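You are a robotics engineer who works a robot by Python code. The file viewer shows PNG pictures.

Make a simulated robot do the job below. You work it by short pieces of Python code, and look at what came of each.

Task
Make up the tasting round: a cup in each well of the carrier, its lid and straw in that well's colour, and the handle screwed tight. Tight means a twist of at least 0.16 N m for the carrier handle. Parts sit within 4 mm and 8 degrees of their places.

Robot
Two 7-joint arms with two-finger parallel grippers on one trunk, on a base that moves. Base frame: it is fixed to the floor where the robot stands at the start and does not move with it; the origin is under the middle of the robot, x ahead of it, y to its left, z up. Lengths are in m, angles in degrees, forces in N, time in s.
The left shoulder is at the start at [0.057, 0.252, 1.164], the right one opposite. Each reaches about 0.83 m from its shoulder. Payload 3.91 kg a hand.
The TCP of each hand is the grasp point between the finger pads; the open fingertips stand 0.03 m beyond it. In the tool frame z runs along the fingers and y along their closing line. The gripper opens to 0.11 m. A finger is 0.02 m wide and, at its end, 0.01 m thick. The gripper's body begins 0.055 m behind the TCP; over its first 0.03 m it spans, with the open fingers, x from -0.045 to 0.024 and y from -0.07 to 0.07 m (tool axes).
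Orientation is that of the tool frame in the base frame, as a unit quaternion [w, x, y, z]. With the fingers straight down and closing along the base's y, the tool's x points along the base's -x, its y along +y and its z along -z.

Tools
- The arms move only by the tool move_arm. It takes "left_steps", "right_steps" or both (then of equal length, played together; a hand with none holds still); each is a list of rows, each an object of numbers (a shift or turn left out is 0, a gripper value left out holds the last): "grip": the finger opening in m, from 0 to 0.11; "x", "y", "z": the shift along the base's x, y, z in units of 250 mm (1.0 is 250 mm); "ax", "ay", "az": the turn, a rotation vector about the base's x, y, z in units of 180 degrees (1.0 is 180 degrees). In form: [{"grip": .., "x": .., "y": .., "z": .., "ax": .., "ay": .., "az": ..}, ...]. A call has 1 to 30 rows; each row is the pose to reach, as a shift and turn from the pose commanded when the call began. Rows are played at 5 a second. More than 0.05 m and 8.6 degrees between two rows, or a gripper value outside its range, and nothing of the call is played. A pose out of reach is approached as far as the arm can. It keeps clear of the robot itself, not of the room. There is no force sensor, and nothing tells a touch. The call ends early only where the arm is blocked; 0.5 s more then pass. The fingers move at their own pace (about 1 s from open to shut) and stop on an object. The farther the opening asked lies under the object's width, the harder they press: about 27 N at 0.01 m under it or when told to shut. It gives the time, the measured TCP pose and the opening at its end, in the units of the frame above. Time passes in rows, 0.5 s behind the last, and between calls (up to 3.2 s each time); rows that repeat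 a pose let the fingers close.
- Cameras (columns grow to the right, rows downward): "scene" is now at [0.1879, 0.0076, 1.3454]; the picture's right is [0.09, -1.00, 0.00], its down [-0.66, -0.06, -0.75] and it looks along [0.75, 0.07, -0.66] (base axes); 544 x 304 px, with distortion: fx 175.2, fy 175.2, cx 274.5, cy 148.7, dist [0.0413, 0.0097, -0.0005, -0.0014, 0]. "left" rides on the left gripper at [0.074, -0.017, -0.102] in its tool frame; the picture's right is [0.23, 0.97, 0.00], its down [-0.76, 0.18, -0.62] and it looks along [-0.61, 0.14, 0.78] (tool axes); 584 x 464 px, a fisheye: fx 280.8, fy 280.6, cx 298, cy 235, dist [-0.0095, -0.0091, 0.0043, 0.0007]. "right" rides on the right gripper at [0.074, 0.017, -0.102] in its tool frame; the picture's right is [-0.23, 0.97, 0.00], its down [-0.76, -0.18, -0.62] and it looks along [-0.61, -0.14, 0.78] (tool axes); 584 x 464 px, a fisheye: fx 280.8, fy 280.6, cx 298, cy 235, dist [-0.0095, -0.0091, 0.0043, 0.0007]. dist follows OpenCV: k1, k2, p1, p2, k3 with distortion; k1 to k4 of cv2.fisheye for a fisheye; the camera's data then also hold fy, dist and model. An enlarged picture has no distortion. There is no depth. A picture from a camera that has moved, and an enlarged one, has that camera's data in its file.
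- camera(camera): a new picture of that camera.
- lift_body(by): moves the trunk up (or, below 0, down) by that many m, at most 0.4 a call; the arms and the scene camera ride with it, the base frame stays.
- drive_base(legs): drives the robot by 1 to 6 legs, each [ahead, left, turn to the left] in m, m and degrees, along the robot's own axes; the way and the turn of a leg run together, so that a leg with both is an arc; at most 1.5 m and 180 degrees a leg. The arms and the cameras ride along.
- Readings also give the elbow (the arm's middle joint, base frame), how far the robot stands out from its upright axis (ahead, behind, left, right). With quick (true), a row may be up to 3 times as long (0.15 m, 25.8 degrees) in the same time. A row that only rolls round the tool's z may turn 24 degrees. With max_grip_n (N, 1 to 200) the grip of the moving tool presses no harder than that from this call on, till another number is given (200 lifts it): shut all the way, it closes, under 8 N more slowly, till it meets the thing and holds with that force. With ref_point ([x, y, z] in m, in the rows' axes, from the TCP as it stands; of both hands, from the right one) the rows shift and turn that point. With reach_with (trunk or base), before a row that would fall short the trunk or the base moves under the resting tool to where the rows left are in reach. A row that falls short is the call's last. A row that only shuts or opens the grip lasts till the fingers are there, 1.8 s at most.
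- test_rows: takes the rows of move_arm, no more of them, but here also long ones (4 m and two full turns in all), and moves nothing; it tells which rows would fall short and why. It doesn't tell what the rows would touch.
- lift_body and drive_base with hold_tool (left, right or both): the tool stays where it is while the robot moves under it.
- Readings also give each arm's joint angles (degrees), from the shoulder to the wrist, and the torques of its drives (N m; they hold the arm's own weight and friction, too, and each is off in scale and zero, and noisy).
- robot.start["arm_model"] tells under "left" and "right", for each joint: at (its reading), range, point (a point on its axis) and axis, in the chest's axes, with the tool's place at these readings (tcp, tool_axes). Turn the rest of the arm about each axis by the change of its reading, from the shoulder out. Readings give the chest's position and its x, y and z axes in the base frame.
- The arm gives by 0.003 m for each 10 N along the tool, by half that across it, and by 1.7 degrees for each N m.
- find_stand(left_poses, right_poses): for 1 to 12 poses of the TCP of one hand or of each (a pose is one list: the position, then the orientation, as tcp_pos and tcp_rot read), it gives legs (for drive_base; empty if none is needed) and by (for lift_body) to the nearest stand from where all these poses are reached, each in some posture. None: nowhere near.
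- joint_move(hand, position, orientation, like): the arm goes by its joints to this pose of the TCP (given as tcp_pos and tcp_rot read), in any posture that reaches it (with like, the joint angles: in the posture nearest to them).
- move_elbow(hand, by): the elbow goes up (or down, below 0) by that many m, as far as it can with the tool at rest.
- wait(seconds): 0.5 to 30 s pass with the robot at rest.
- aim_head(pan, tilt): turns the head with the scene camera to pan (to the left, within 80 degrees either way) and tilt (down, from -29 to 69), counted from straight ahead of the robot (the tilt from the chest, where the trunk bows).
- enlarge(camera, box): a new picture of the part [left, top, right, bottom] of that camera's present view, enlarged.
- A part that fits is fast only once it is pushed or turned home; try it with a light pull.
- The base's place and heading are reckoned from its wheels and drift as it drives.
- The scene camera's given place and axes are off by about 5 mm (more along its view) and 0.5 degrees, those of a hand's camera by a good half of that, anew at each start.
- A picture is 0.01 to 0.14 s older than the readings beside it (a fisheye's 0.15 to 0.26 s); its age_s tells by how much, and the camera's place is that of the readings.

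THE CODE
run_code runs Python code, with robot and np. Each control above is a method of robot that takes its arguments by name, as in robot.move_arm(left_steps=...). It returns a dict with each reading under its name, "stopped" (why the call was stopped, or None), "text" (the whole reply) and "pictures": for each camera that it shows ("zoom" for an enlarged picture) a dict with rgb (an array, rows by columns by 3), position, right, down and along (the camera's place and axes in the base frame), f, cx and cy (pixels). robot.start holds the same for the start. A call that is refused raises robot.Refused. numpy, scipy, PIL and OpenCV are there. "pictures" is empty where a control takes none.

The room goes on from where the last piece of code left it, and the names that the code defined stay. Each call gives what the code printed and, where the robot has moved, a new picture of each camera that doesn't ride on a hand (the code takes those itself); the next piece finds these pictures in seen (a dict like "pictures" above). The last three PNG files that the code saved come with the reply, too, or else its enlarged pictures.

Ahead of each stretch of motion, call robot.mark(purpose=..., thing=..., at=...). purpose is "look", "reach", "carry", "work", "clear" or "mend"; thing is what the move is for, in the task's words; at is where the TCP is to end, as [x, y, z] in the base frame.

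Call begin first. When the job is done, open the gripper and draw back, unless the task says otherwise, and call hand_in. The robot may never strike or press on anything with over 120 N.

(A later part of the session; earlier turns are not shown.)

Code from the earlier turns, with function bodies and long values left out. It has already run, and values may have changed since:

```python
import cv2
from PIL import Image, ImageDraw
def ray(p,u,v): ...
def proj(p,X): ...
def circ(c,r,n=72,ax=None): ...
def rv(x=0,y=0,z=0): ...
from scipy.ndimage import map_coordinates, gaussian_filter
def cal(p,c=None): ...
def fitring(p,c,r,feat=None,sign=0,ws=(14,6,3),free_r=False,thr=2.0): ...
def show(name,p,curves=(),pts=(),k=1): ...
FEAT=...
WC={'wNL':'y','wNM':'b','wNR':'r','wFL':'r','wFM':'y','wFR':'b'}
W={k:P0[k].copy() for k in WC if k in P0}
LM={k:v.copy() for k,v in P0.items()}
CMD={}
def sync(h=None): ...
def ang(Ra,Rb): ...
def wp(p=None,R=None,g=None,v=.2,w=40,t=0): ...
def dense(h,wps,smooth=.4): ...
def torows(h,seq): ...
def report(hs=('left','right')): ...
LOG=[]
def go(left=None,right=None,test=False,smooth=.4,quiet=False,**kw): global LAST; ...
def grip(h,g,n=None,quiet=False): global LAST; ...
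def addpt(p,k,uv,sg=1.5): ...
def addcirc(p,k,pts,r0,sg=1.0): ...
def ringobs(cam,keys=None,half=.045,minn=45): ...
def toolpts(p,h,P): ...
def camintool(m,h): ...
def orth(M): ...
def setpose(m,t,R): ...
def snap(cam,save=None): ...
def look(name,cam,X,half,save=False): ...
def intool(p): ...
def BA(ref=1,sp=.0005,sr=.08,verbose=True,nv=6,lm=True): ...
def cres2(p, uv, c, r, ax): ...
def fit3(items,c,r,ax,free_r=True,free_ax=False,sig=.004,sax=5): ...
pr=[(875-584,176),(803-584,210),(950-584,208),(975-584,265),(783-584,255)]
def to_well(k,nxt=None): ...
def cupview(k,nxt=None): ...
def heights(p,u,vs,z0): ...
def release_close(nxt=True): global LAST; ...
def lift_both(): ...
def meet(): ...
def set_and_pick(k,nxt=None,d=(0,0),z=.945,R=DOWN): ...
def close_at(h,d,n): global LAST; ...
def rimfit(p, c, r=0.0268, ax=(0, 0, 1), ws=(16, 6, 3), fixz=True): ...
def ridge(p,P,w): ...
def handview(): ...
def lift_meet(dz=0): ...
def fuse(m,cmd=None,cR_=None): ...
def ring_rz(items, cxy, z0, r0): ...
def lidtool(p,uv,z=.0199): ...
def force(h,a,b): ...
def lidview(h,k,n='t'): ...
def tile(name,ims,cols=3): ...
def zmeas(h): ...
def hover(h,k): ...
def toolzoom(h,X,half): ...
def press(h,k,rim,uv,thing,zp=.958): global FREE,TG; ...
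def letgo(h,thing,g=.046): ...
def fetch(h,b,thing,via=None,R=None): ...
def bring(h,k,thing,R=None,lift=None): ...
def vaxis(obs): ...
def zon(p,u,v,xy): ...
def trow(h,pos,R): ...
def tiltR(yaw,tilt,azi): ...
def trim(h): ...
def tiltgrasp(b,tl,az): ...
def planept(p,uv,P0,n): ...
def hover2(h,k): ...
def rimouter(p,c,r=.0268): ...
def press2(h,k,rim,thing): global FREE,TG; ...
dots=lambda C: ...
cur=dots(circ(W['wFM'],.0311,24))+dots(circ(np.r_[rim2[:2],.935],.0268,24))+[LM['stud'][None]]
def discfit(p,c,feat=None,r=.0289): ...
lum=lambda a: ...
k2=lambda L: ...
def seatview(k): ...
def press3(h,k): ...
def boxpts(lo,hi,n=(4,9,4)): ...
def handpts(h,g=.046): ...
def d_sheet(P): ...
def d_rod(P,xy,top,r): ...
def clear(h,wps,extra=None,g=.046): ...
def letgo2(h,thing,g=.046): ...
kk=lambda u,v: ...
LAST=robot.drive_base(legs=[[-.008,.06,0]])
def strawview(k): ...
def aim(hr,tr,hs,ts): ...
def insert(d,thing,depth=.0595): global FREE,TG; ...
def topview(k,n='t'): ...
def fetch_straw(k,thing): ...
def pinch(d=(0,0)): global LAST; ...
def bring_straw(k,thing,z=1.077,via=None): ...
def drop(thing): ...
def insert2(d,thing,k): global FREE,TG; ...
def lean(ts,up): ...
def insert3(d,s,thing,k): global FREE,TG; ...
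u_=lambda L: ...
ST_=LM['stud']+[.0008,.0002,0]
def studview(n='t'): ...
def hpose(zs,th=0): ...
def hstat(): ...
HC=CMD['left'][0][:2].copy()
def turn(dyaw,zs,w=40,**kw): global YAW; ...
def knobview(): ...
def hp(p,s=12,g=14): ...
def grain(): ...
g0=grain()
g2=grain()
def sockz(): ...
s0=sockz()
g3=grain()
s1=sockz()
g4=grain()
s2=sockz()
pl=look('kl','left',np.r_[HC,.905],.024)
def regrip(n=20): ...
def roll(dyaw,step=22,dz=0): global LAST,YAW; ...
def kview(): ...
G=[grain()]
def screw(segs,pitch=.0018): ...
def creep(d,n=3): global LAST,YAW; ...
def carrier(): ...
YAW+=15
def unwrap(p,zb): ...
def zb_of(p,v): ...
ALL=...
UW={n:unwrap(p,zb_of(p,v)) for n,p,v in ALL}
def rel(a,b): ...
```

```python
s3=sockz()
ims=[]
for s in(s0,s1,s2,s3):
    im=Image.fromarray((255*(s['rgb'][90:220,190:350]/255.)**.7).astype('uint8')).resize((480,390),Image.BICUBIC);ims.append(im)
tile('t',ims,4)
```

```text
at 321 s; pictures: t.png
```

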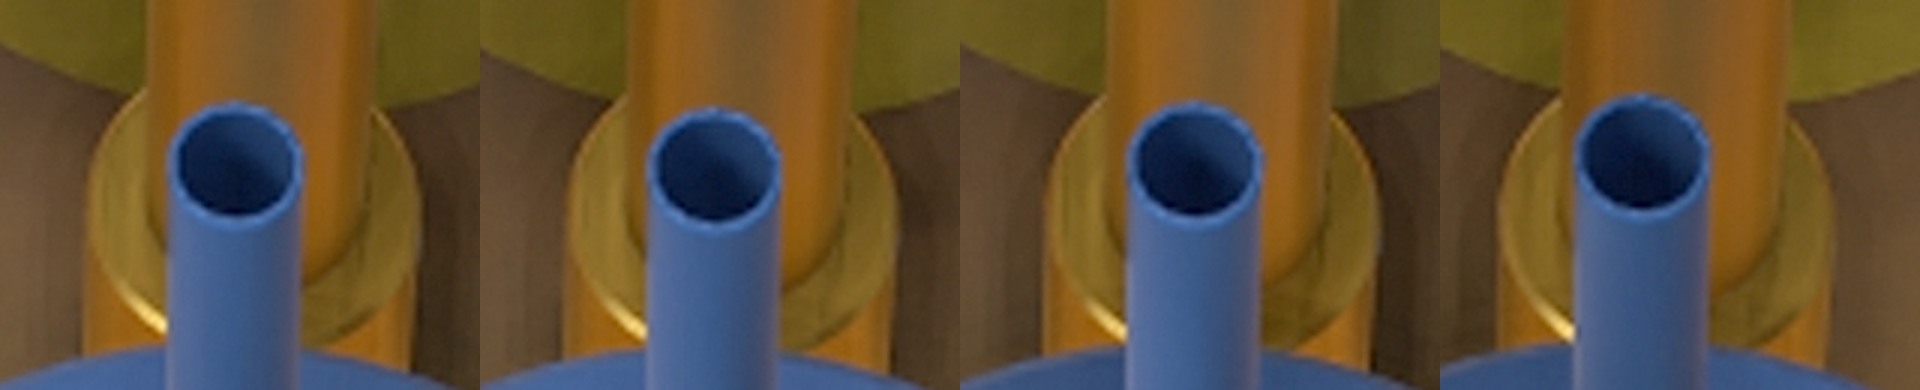

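```python
import inspect
robot.mark(purpose='work',thing='carrier handle',at=[float(HC[0]),float(HC[1]),1.067])
G=[grain()]
z=CMD['left'][0][2]-.170
turn(-95,z-.0013);G.append(grain())
carrier()
tile('g.png',[hp(g) for g in G],2)
```

```text
yaw -30 socket z 0.8963 cmd 0.8976 F [ 2.3 -0.2 -3.6] t7 0.17 q7 54.1 w 0.031 err [ 0.3  1.1 -2.2] [-0.14 -0.08 -0.02]
scene shift mm [0.4 0.3] turn deg -1.57 scale % 0.12 6
left shift mm [ 0.2 -0.5] turn deg -1.86 scale % 0.54 5
at 324 s; pictures: scene, g.png.png
```

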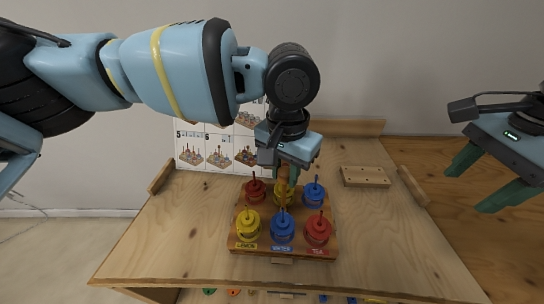

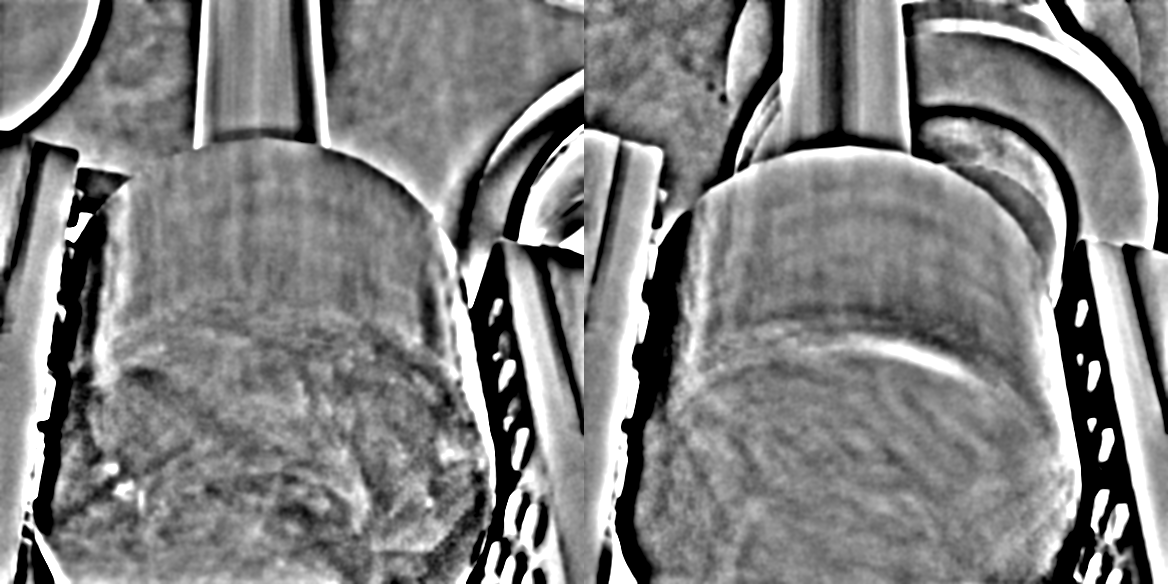

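```python
s4=sockz()
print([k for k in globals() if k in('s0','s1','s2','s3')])
ims=[]
for s in (s0,s2,s3,s4):
    ims.append(show(None,s,[]) if isinstance(s,dict) else s)
tile('s',ims,2)
print(LAST['text'])
```

```text
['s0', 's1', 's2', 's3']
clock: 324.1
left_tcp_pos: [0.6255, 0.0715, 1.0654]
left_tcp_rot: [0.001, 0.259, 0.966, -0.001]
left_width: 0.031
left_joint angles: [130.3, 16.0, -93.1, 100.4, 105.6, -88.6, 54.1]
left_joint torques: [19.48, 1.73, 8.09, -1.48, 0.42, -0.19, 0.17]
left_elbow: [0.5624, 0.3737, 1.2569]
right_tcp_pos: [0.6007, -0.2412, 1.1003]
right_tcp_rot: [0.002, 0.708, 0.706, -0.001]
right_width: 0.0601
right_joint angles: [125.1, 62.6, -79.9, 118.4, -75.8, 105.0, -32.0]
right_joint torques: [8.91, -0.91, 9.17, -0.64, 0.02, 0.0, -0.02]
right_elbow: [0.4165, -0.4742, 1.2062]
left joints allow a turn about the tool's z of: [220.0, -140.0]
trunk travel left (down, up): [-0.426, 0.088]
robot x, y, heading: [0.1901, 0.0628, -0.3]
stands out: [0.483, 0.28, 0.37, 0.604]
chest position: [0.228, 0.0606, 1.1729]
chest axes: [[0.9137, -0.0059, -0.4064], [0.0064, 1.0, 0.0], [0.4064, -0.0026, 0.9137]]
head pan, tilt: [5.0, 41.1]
at 324 s; pictures: s.png
```

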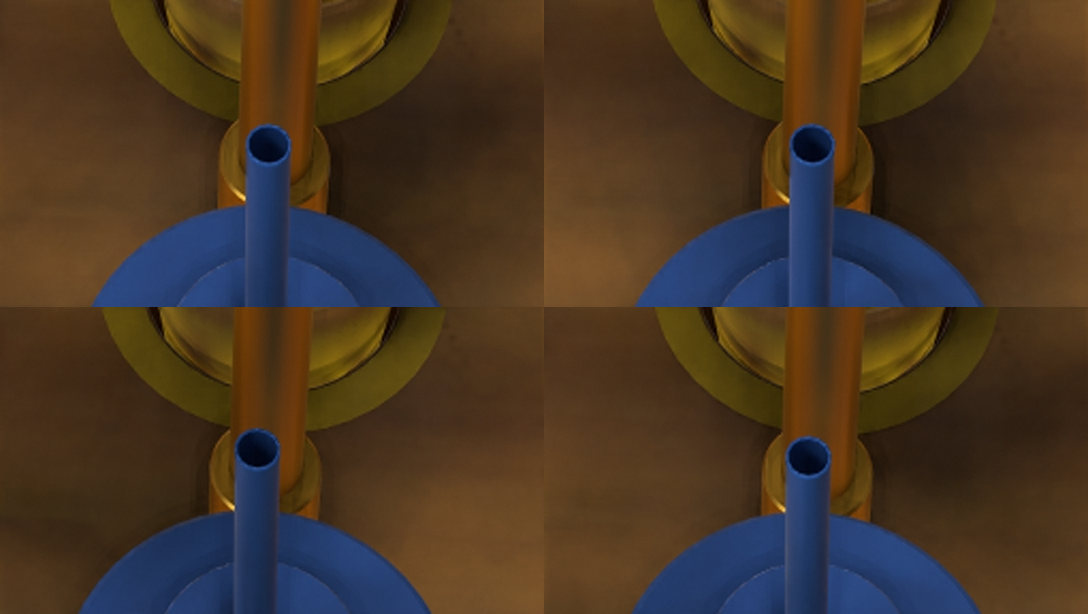

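```python
G=[]
for a in (-100,-100):
    z=CMD['left'][0][2]-.170
    turn(a,z-.0003);G.append(grain())
    if LAST['left_joint torques'][6]<.04:print('torque up');break
carrier()
s5=sockz()
tile('g',[hp(g) for g in G]+[show(None,s4,[]),show(None,s5,[])],2)
```

```text
yaw -130 socket z 0.8954 cmd 0.8973 F [ 2.6  0.4 -4.7] t7 0.1 q7 -44.3 w 0.031 err [ 0.4  1.1 -2.2] [-0.06 -0.15  0.16]
yaw -230 socket z 0.8959 cmd 0.8970 F [ 2.2  0.9 -7.4] t7 0.21 q7 -143.6 w 0.031 err [-0.1  0.5 -1.4] [-0.05 -0.1   0.1 ]
scene shift mm [0.6 0.4] turn deg -1.66 scale % 0.08 6
left shift mm [-0.7  0.1] turn deg -1.79 scale % 0.72 4
at 331 s; pictures: scene, g.png
```

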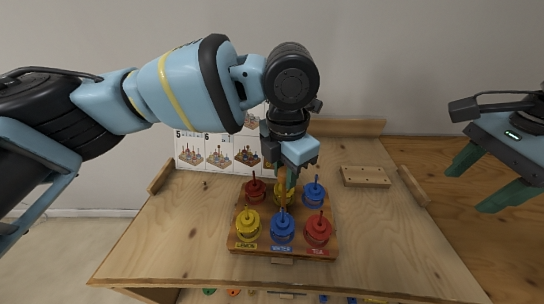

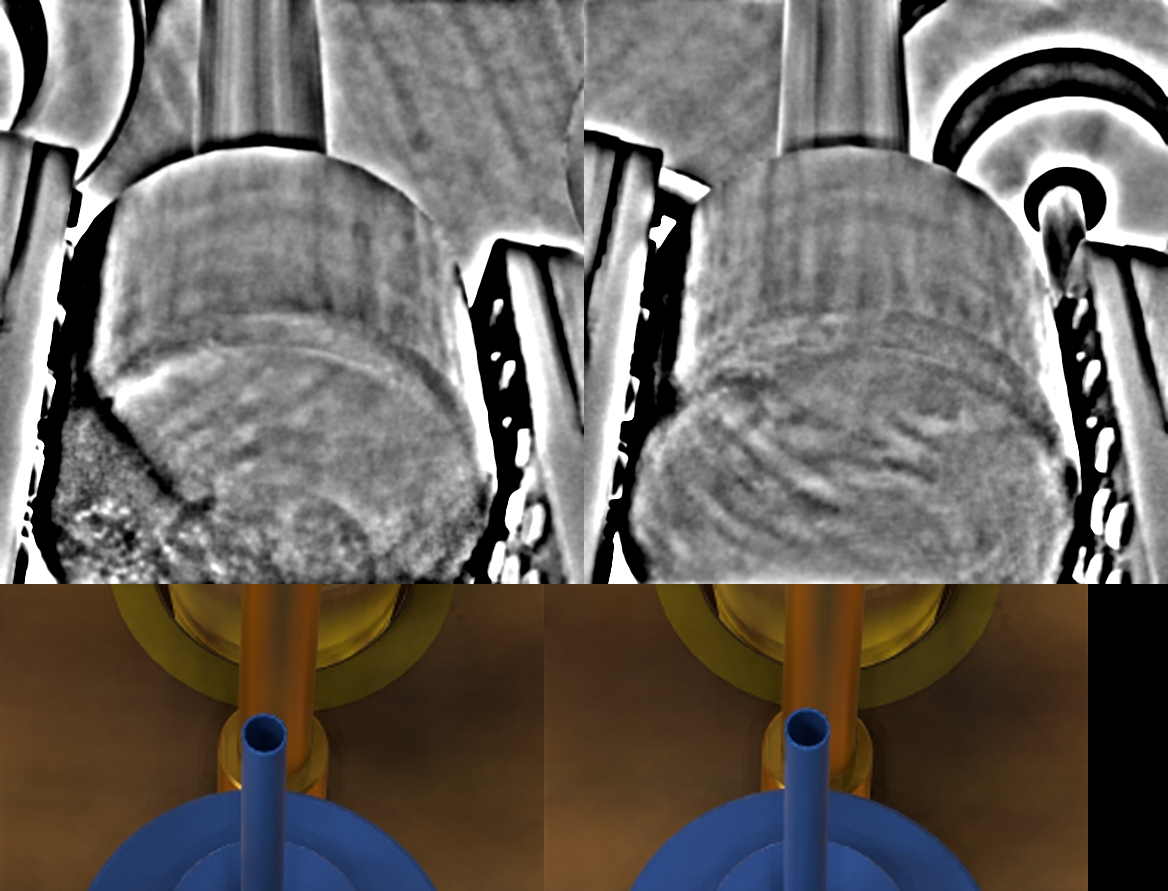

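```python
snap('right');pr=look('sr','right',np.r_[HC,.908],.025)
snap('left');pl=look('sl','left',np.r_[HC,.908],.025)
cur=lambda:dots(circ(np.r_[HC,.8987],.0089,24))
tile('g',[show(None,pr,[]),show(None,pl,[]),show(None,pr,cur()),show(None,pl,cur())],2)
print(pr['position'],pl['position'])
```

```text
Traceback (most recent call last):
  File "code146", line 1, in <module>
    snap('right');pr=look('sr','right',np.r_[HC,.908],.025)
                     ~~~~^^^^^^^^^^^^^^^^^^^^^^^^^^^^^^^^^^
  File "code26", line 31, in look
    q=zoom(name,cam,box,save);assert np.allclose(q['along'],p['along'],atol=.01)
  File "code4", line 47, in zoom
    r=robot.enlarge(camera=cam,box=[int(round(b)) for b in box]);p=r['pictures']['zoom'];Z[name]=p
Refused: -110 is not a number from 0 to 464
at 331 s; pictures: none, as the robot has not moved
```

```python
snap('left');pl=look('sl','left',np.r_[HC,.908],.025)
pw=look('slw','left',np.r_[HC,.908],.09)
cur=lambda:dots(circ(np.r_[HC,.8987],.0089,24))
tile('g',[show(None,pw,[]),show(None,pl,[]),show(None,pl,cur())],3)
print(pl['position'])
```

```text
[0.6854 0.026  1.1689]
at 331 s; pictures: g.png
```

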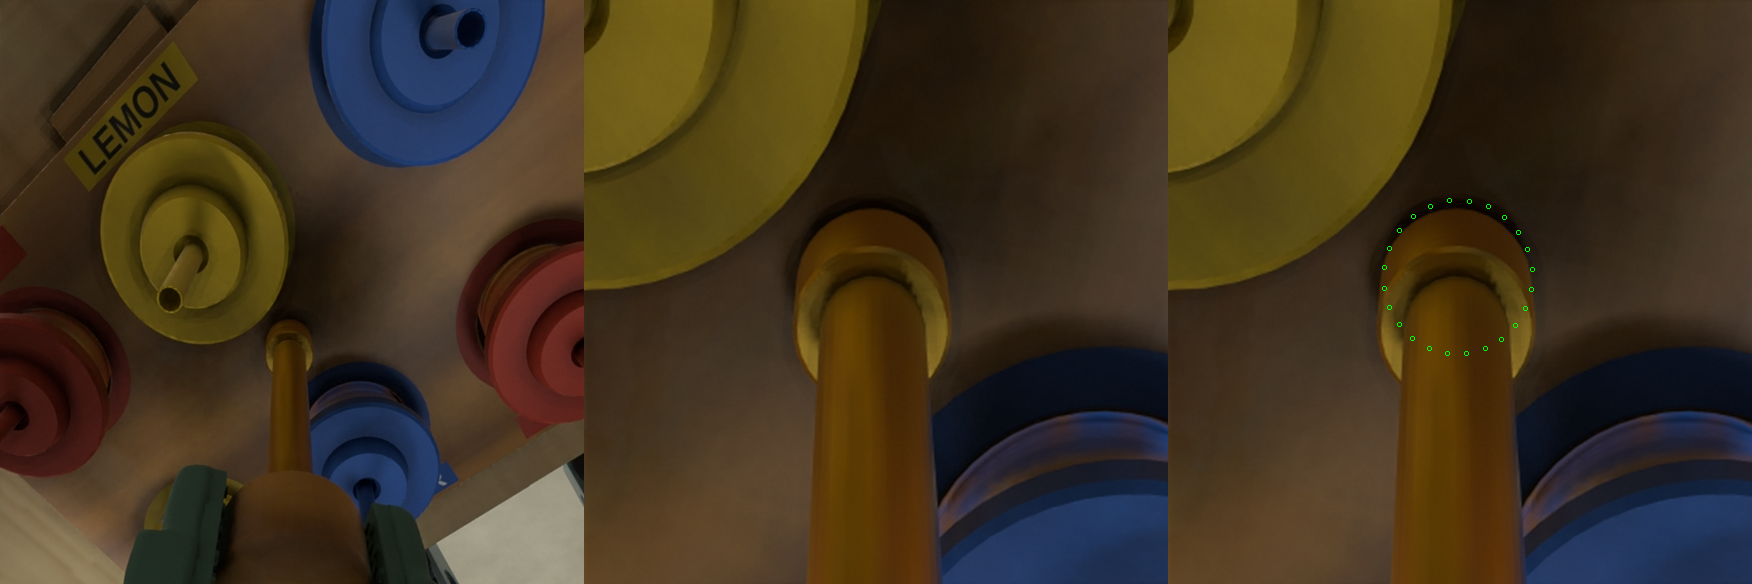

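```python
SS=[s0,s1,s2,s3,s4,s5]
ims=[]
for s in SS:
    a=s['rgb'][90:230,190:360].astype(float)
    a=np.clip((a/255)**.7*300,0,255).astype('uint8')
    im=Image.fromarray(a).resize((170*3,140*3),Image.BICUBIC);d=ImageDraw.Draw(im)
    for y in range(0,420,30):d.line([(0,y),(12,y)],fill=(0,255,0))
    ims.append(im)
tile('g',ims,3)
for s in SS:print(s['position'].round(4),s['along'].round(4),s['f'],s['cx'],s['cy'])
```

```text
[0.3776 0.0678 1.347 ] [ 0.7511  0.0606 -0.6574] 2855.6 133.7 -816.7
[0.3762 0.0677 1.35  ] [ 0.751   0.0606 -0.6575] 2855.6 133.7 -816.7
[0.3774 0.0678 1.3473] [ 0.7511  0.0605 -0.6574] 2855.6 133.7 -816.7
[0.3793 0.0678 1.3437] [ 0.7511  0.0605 -0.6575] 2855.6 125.3 -816.7
[0.3784 0.0678 1.3464] [ 0.7509  0.0605 -0.6577] 2855.6 133.7 -816.7
[0.3791 0.0678 1.3452] [ 0.7508  0.0605 -0.6578] 2855.6 133.7 -816.7
at 331 s; pictures: g.png
```

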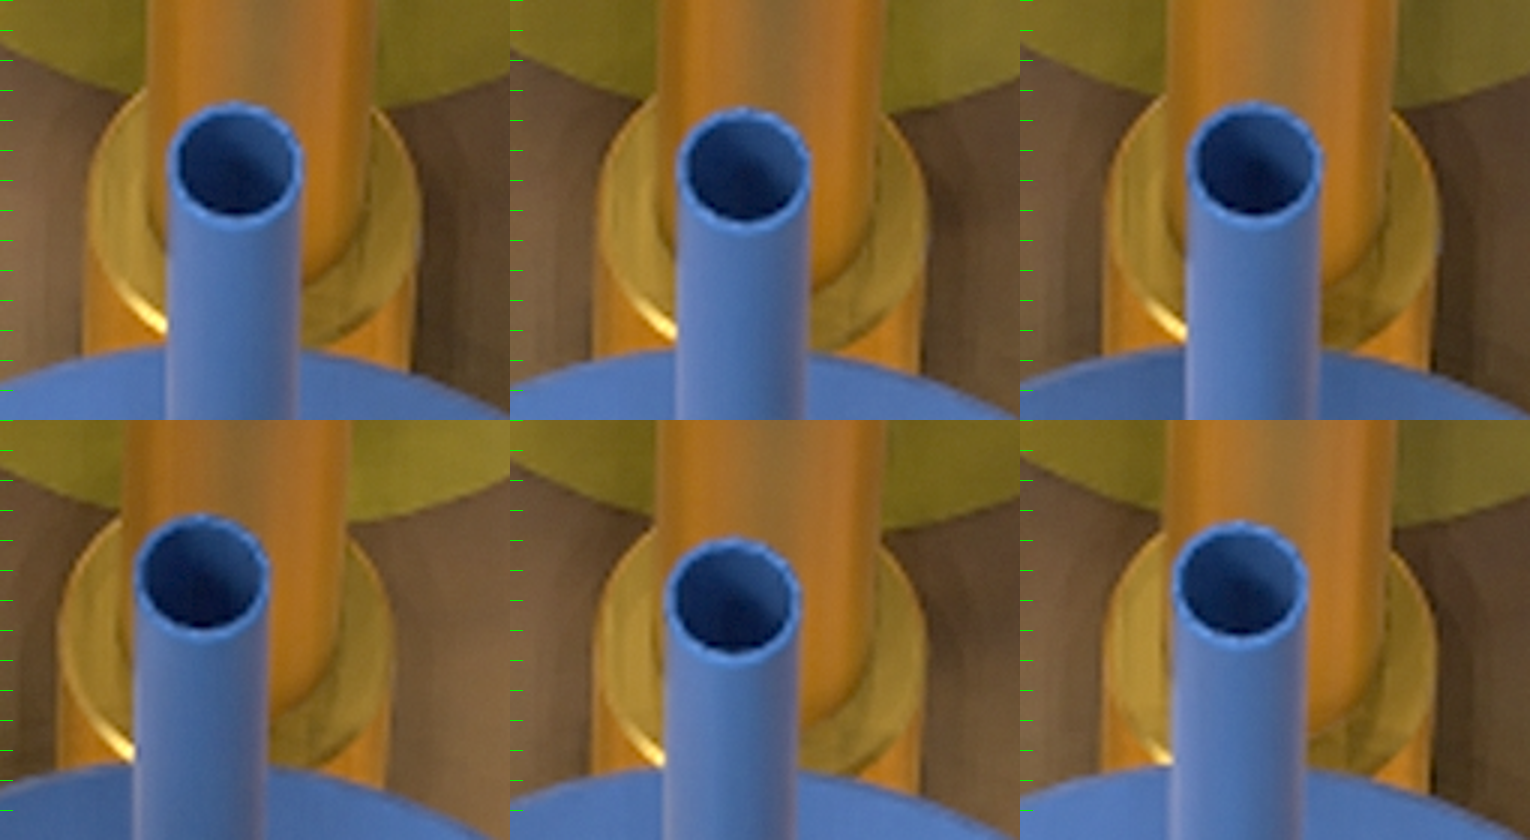

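```python
robot.mark(purpose='work',thing='carrier handle',at=[float(HC[0]),float(HC[1]),1.066])
grip('left',.046,quiet=True)
roll(70-YAW)
grip('left',0,20,quiet=True);FREE=LAST;hstat()
G=[grain()]
for a in (-100,):
    z=CMD['left'][0][2]-.170
    turn(a,z-.0005);G.append(grain())
    if LAST['left_joint torques'][6]<.04:print('torque up');break
carrier()
s6=sockz()
tile('g',[hp(g) for g in G]+[show(None,s5,[]),show(None,s6,[])],2)
```

```text
socket z 0.8966 cmd 0.8970 F [-0. -0. -0.] t7 0.18 q7 151.5 w 0.0312 err [ 1.1  1.8 -0.6] [ 0.13 -0.19 -0.11]
yaw -30 socket z 0.8946 cmd 0.8965 F [ 0.   0.1 -2.1] t7 0.16 q7 54.3 w 0.0312 err [ 0.4  1.  -2.2] [0.03 0.11 0.09]
scene shift mm [0.6 0.3] turn deg -1.68 scale % 0.06 6
left shift mm [ 0.1 -0.7] turn deg -3.23 scale % 0.26 3
at 341 s; pictures: scene, g.png
```

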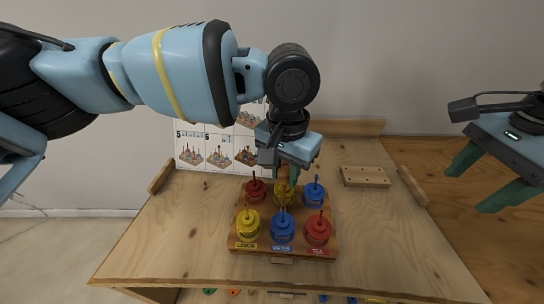

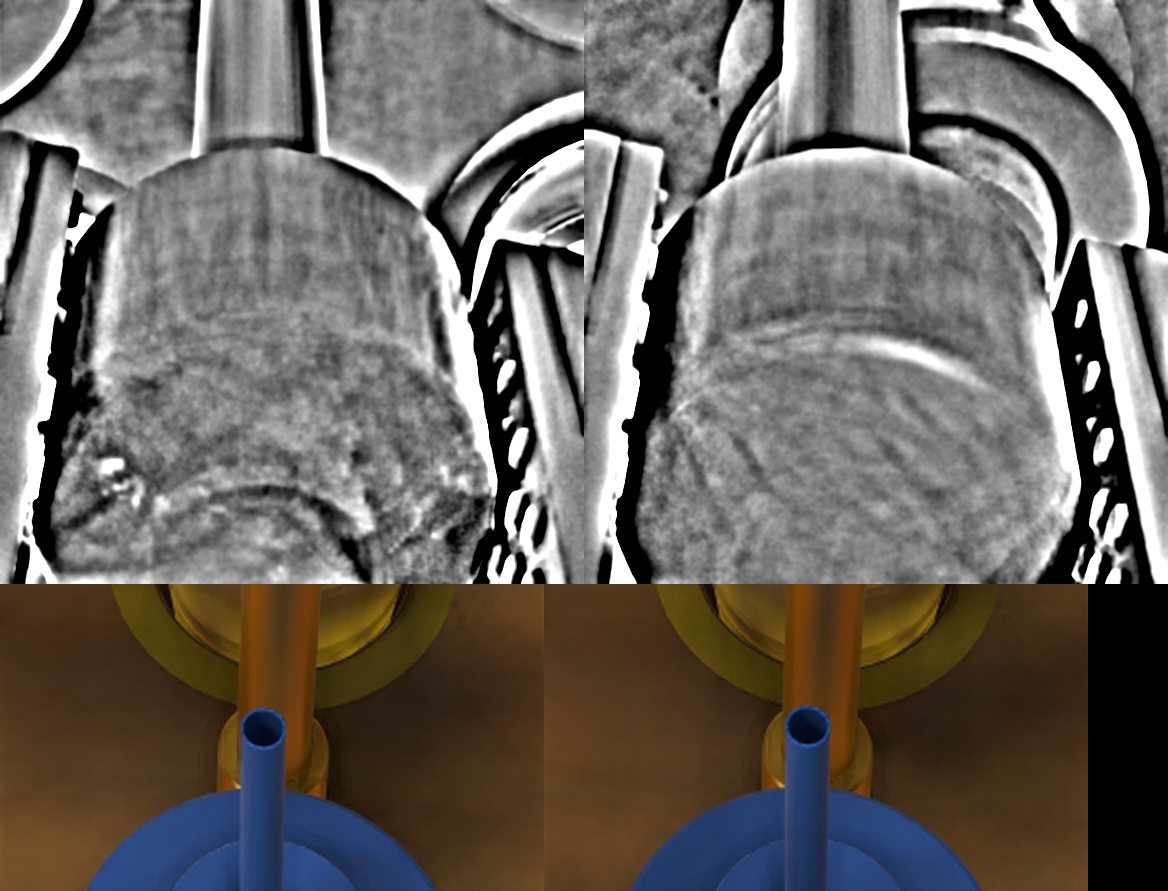

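```python
G=[]
for a in (-105,-105):
    z=CMD['left'][0][2]-.170
    turn(a,z-.0004);G.append(grain())
    if LAST['left_joint torques'][6]<.04:print('torque up');break
carrier()
s7=sockz()
tile('g',[hp(g) for g in G]+[show(None,s6,[]),show(None,s7,[])],2)
```

```text
yaw -135 socket z 0.8944 cmd 0.8961 F [ 1.  -0.1 -1.9] t7 0.11 q7 -49.3 w 0.0312 err [ 0.7  1.1 -2.2] [ 0.19 -0.17  0.18]
yaw -240 socket z 0.8948 cmd 0.8957 F [ 1.2  0.7 -2.3] t7 0.14 q7 -153.7 w 0.0312 err [ 1.2  0.6 -0.6] [-0.16 -0.04 -0.  ]
scene shift mm [0.5 0.4] turn deg -1.69 scale % 0.1 6
left shift mm [-0.7  0.6] turn deg -3.32 scale % 0.42 4
at 347 s; pictures: scene, g.png
```

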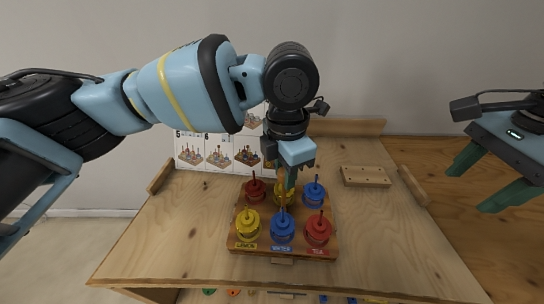

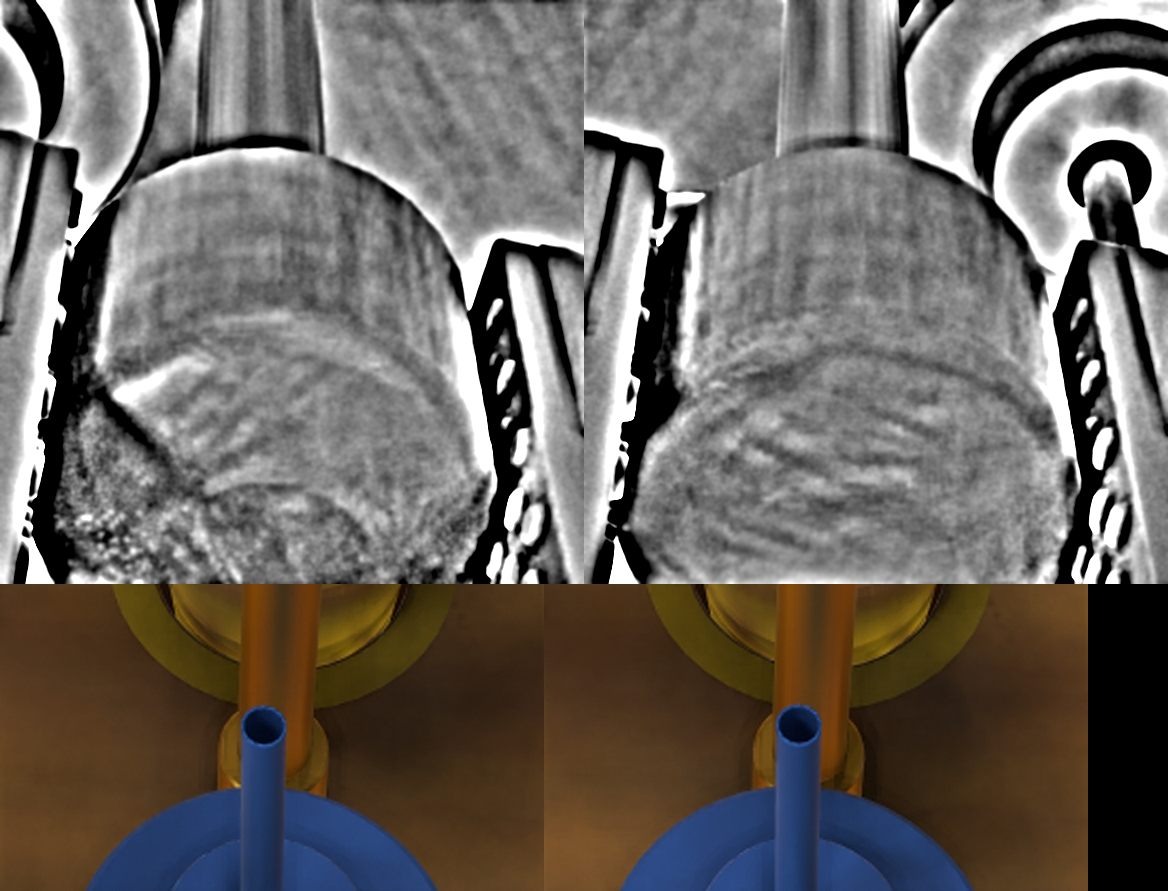

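```python
def sockrow(SS):
    ims=[]
    for s in SS:
        u,v=proj(cal(s),np.r_[HC,.92])[0]
        M=np.array([[3,0,255-3*u],[0,3,210-3*v]])
        a=cv2.warpAffine(s['rgb'],M,(510,420),flags=cv2.INTER_CUBIC).astype(float)
        a=np.clip((a/255)**.7*300,0,255).astype('uint8')
        im=Image.fromarray(a);d=ImageDraw.Draw(im)
        for y in range(0,420,20):d.line([(0,y),(12 if y%100 else 30,y)],fill=(0,255,0))
        ims.append(im)
    return ims
import cv2
snap('left');pl2=look('sl','left',np.r_[HC,.908],.025)
tile('g',sockrow([s3,s4,s5,s6,s7]),3)
tile('h',[show(None,pl,[]),show(None,pl2,[])],2)
```

```text
at 347 s; pictures: g.png, h.png
```

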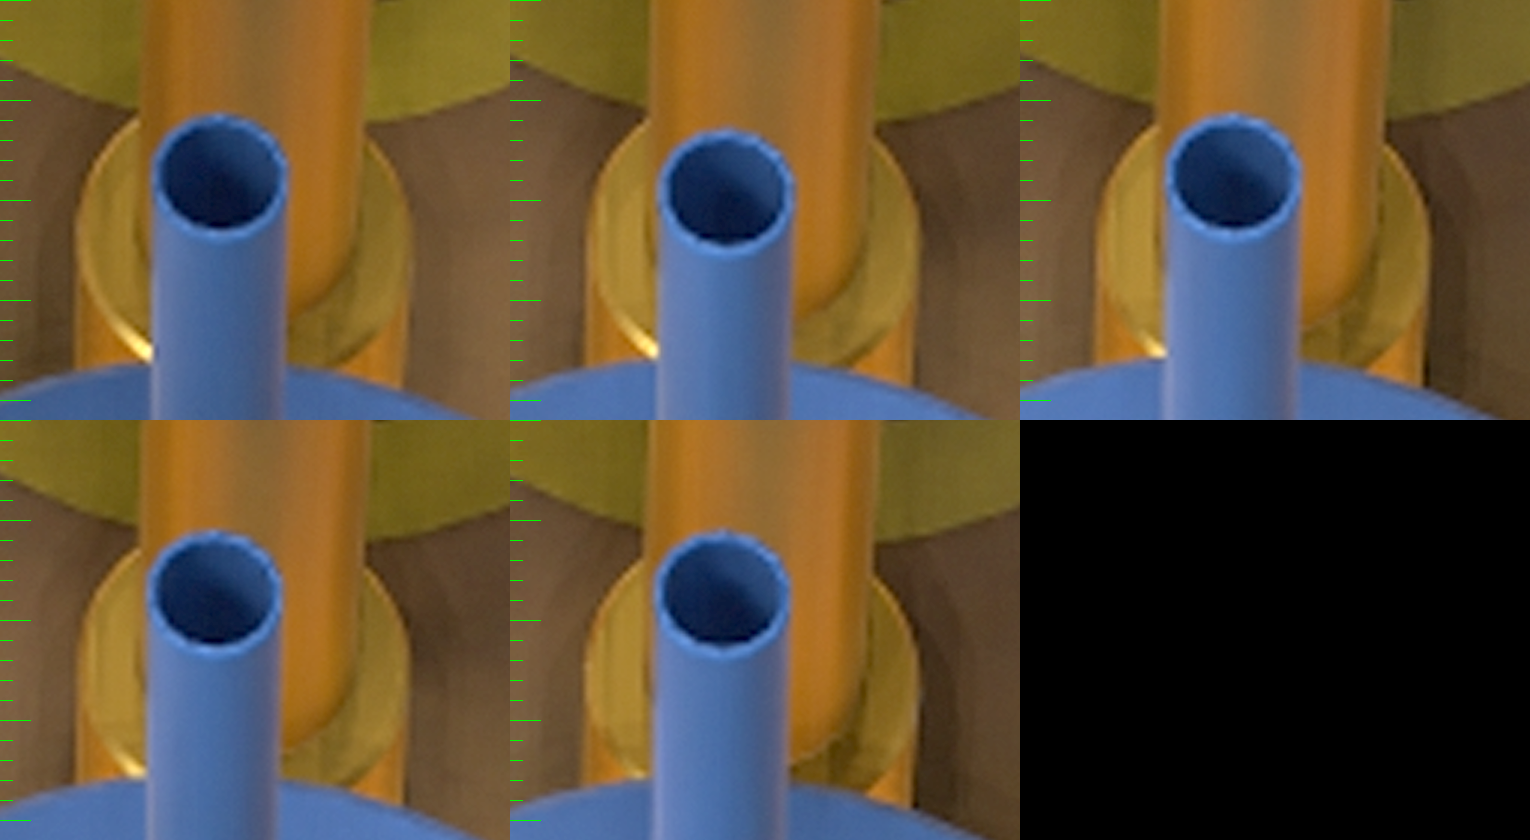

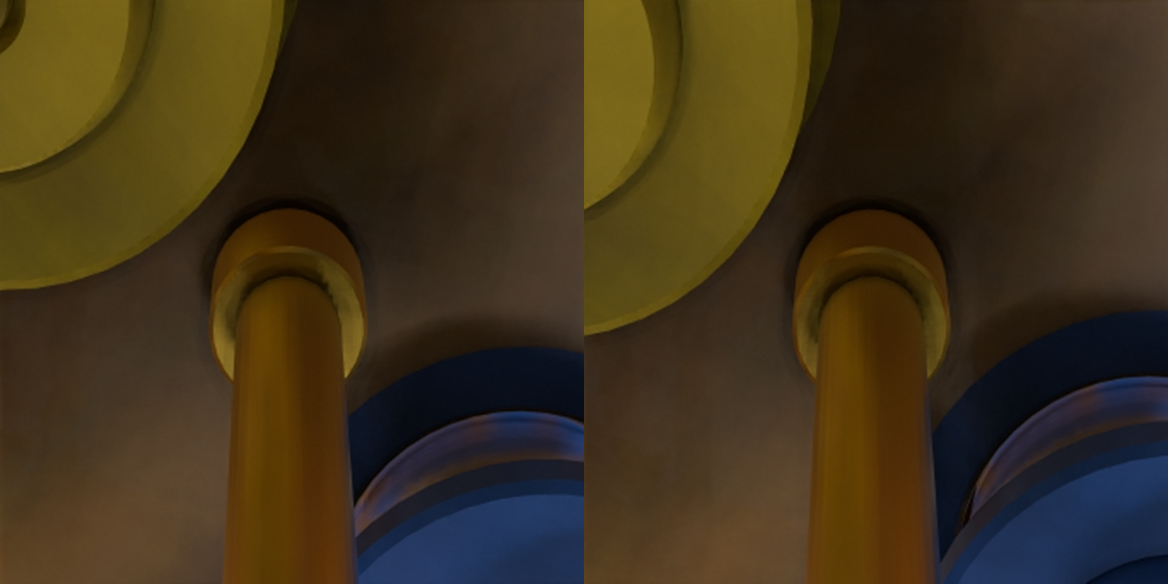

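```python
robot.mark(purpose='work',thing='carrier handle',at=[float(HC[0]),float(HC[1]),1.065])
grip('left',.046,quiet=True)
roll(70-YAW)
grip('left',0,20,quiet=True);FREE=LAST;hstat()
G=[grain()]
for a in (-75,-75,-75):
    z=CMD['left'][0][2]-.170
    turn(a,z-.0003);G.append(grain())
    if LAST['left_joint torques'][6]<.04:print('torque up');break
carrier()
s8=sockz()
tile('g',[hp(g) for g in G],2)
tile('h',sockrow([s7,s8]),2)
```

```text
socket z 0.8954 cmd 0.8957 F [-0. -0. -0.] t7 0.16 q7 151.8 w 0.0308 err [ 0.6  0.9 -0.4] [-0.06 -0.32  0.05]
yaw -5 socket z 0.8946 cmd 0.8954 F [ 3.2 -0.8 -0.6] t7 0.12 q7 78.6 w 0.0308 err [ 0.4  1.2 -0.4] [-0.23 -0.1   0.19]
yaw -80 socket z 0.8944 cmd 0.8951 F [ 2.6 -0.5 -7.2] t7 0.18 q7 4.7 w 0.0308 err [ 0.6  1.4 -0.2] [-0.1   0.24  0.07]
yaw -155 socket z 0.8959 cmd 0.8948 F [ 0.2 -1.   0.9] t7 0.01 q7 -69.5 w 0.0311 err [0.8 1.4 0.3] [-0.11 -0.02  0.07]
torque up
scene shift mm [0.5 0.4] turn deg -1.68 scale % 0.08 6
left shift mm [-0.2  0.6] turn deg -3.49 scale % 0.05 6
at 361 s; pictures: scene, g.png, h.png
```

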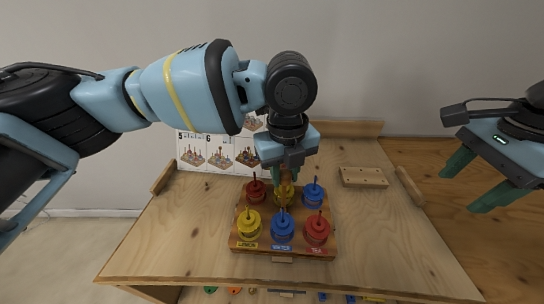

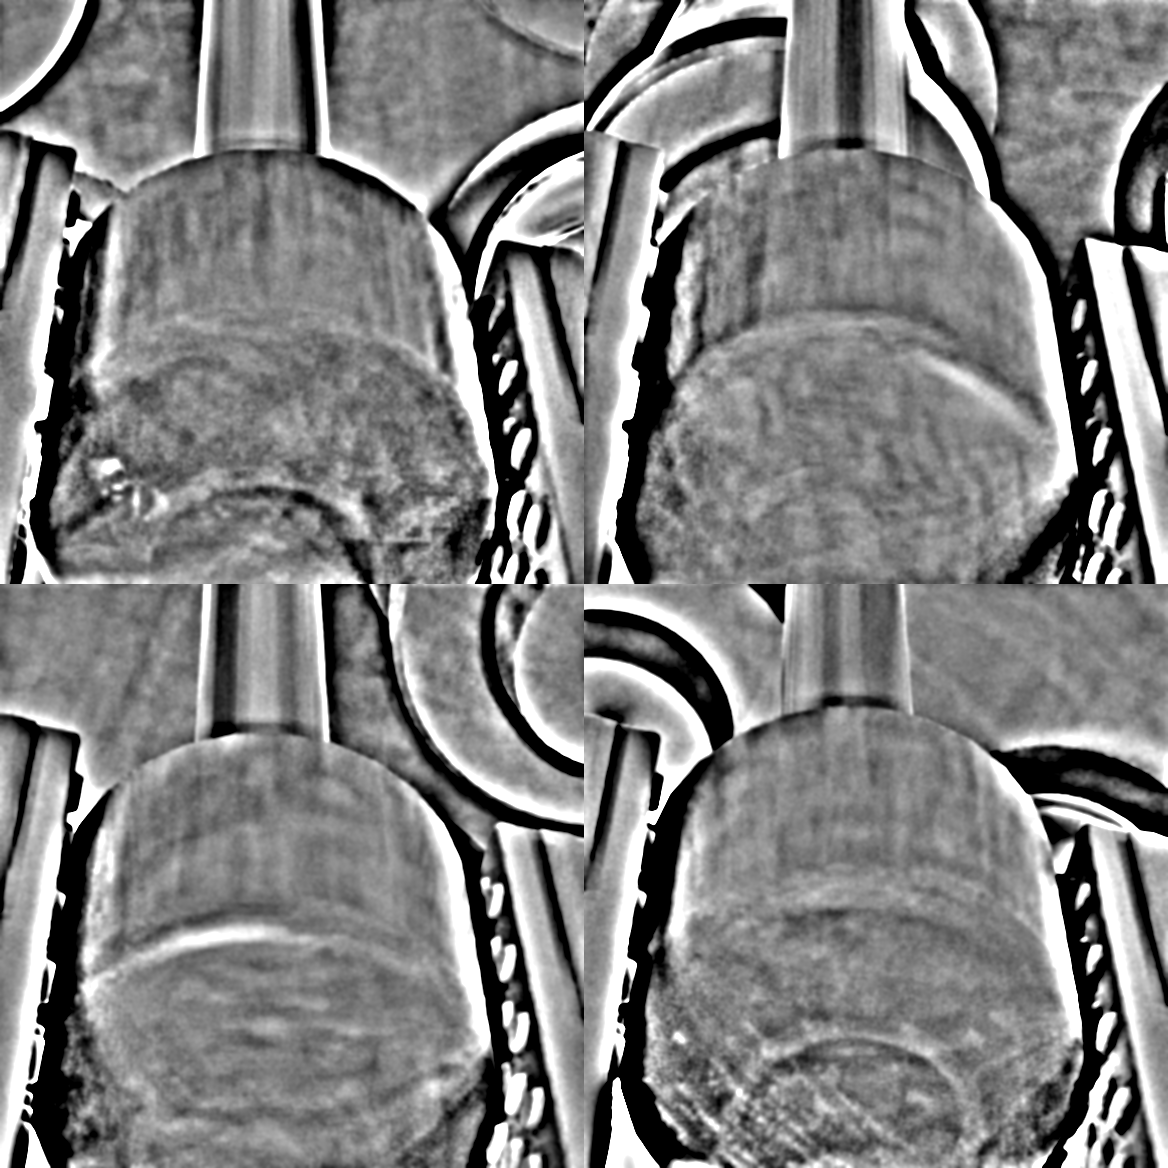

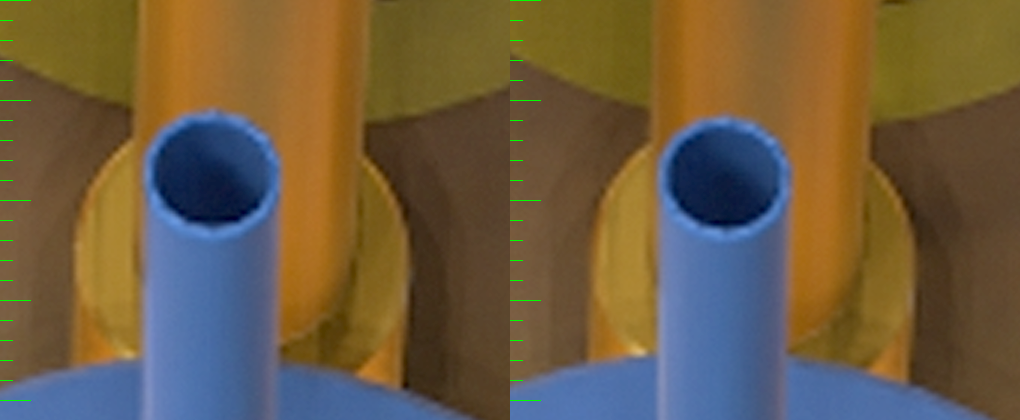

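```python
G=[grain()]
print(LAST['chest position'],LAST['left_joint torques'])
creep(-4);G.append(grain())
creep(-4);G.append(grain())
tile('g',[hp(g) for g in G],3)
tile('h',[show(None,g,[]) for g in G],3)
```

```text
[0.2257, 0.0607, 1.1825] [18.03, 1.84, 6.72, -1.02, -0.15, -0.28, 0.01]
yaw -159 None socket z 0.8953 cmd 0.8948 F [0.8 2.1 1.5] t7 0.01 q7 -73.5 w 0.031 err [0.8 1.1 0.1] [-0.02  0.11  0.2 ]
yaw -163 None socket z 0.8956 cmd 0.8948 F [ 0.9  0.  -0.8] t7 0.01 q7 -77.1 w 0.0308 err [0.6 1.2 0. ] [-0.02  0.11  0.49]
at 363 s; pictures: scene, g.png, h.png
```

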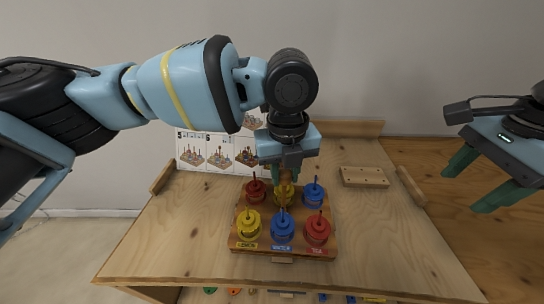

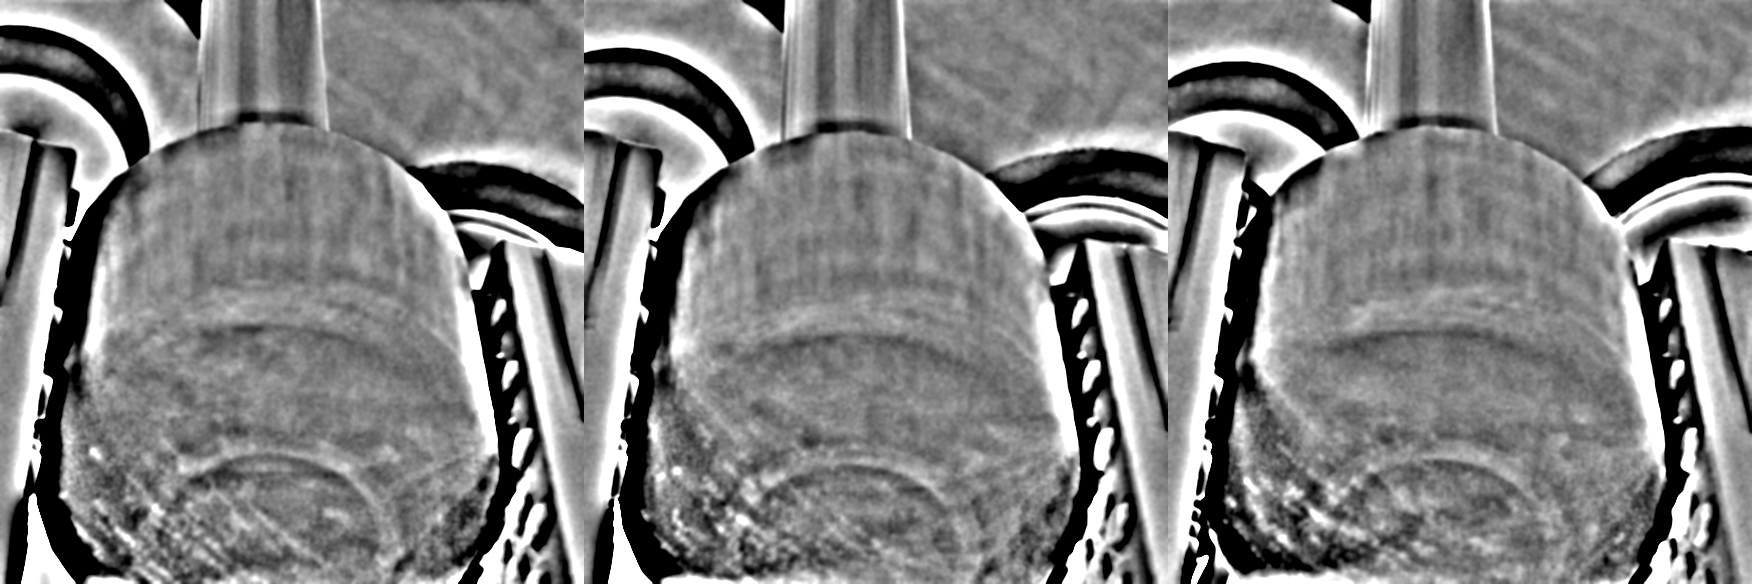

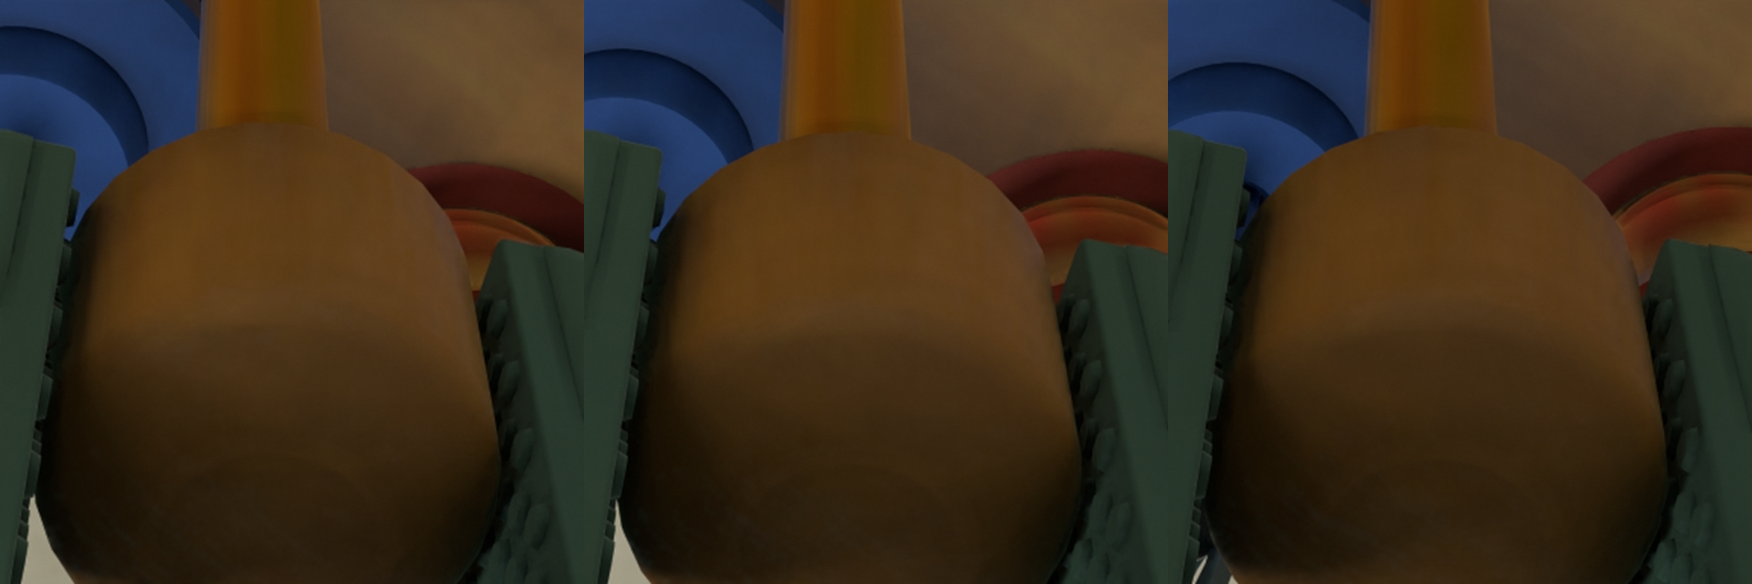

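```python
grip('left',0,200,quiet=True);hstat()
G=[grain()]
creep(-6);G.append(grain())
creep(-6);G.append(grain())
carrier()
tile('g',[hp(g) for g in G],3)
```

```text
socket z 0.8954 cmd 0.8948 F [0.6 0.4 1.8] t7 0.01 q7 -77.4 w 0.0309 err [0.5 1.2 0. ] [-0.02  0.11  0.14]
yaw -169 None socket z 0.8955 cmd 0.8948 F [1.4 0.2 0.6] t7 -0.17 q7 -83.2 w 0.0309 err [0.6 1.3 0. ] [0.   0.   0.25]
yaw -175 None socket z 0.8955 cmd 0.8948 F [1.6 0.3 1.5] t7 -0.3 q7 -88.6 w 0.0309 err [ 0.7  1.4 -0.1] [0.   0.   0.84]
scene shift mm [0.6 0.4] turn deg -1.68 scale % 0.07 6
left shift mm [-0.1 -0.2] turn deg -3.5 scale % 0.07 5
at 366 s; pictures: scene, g.png
```

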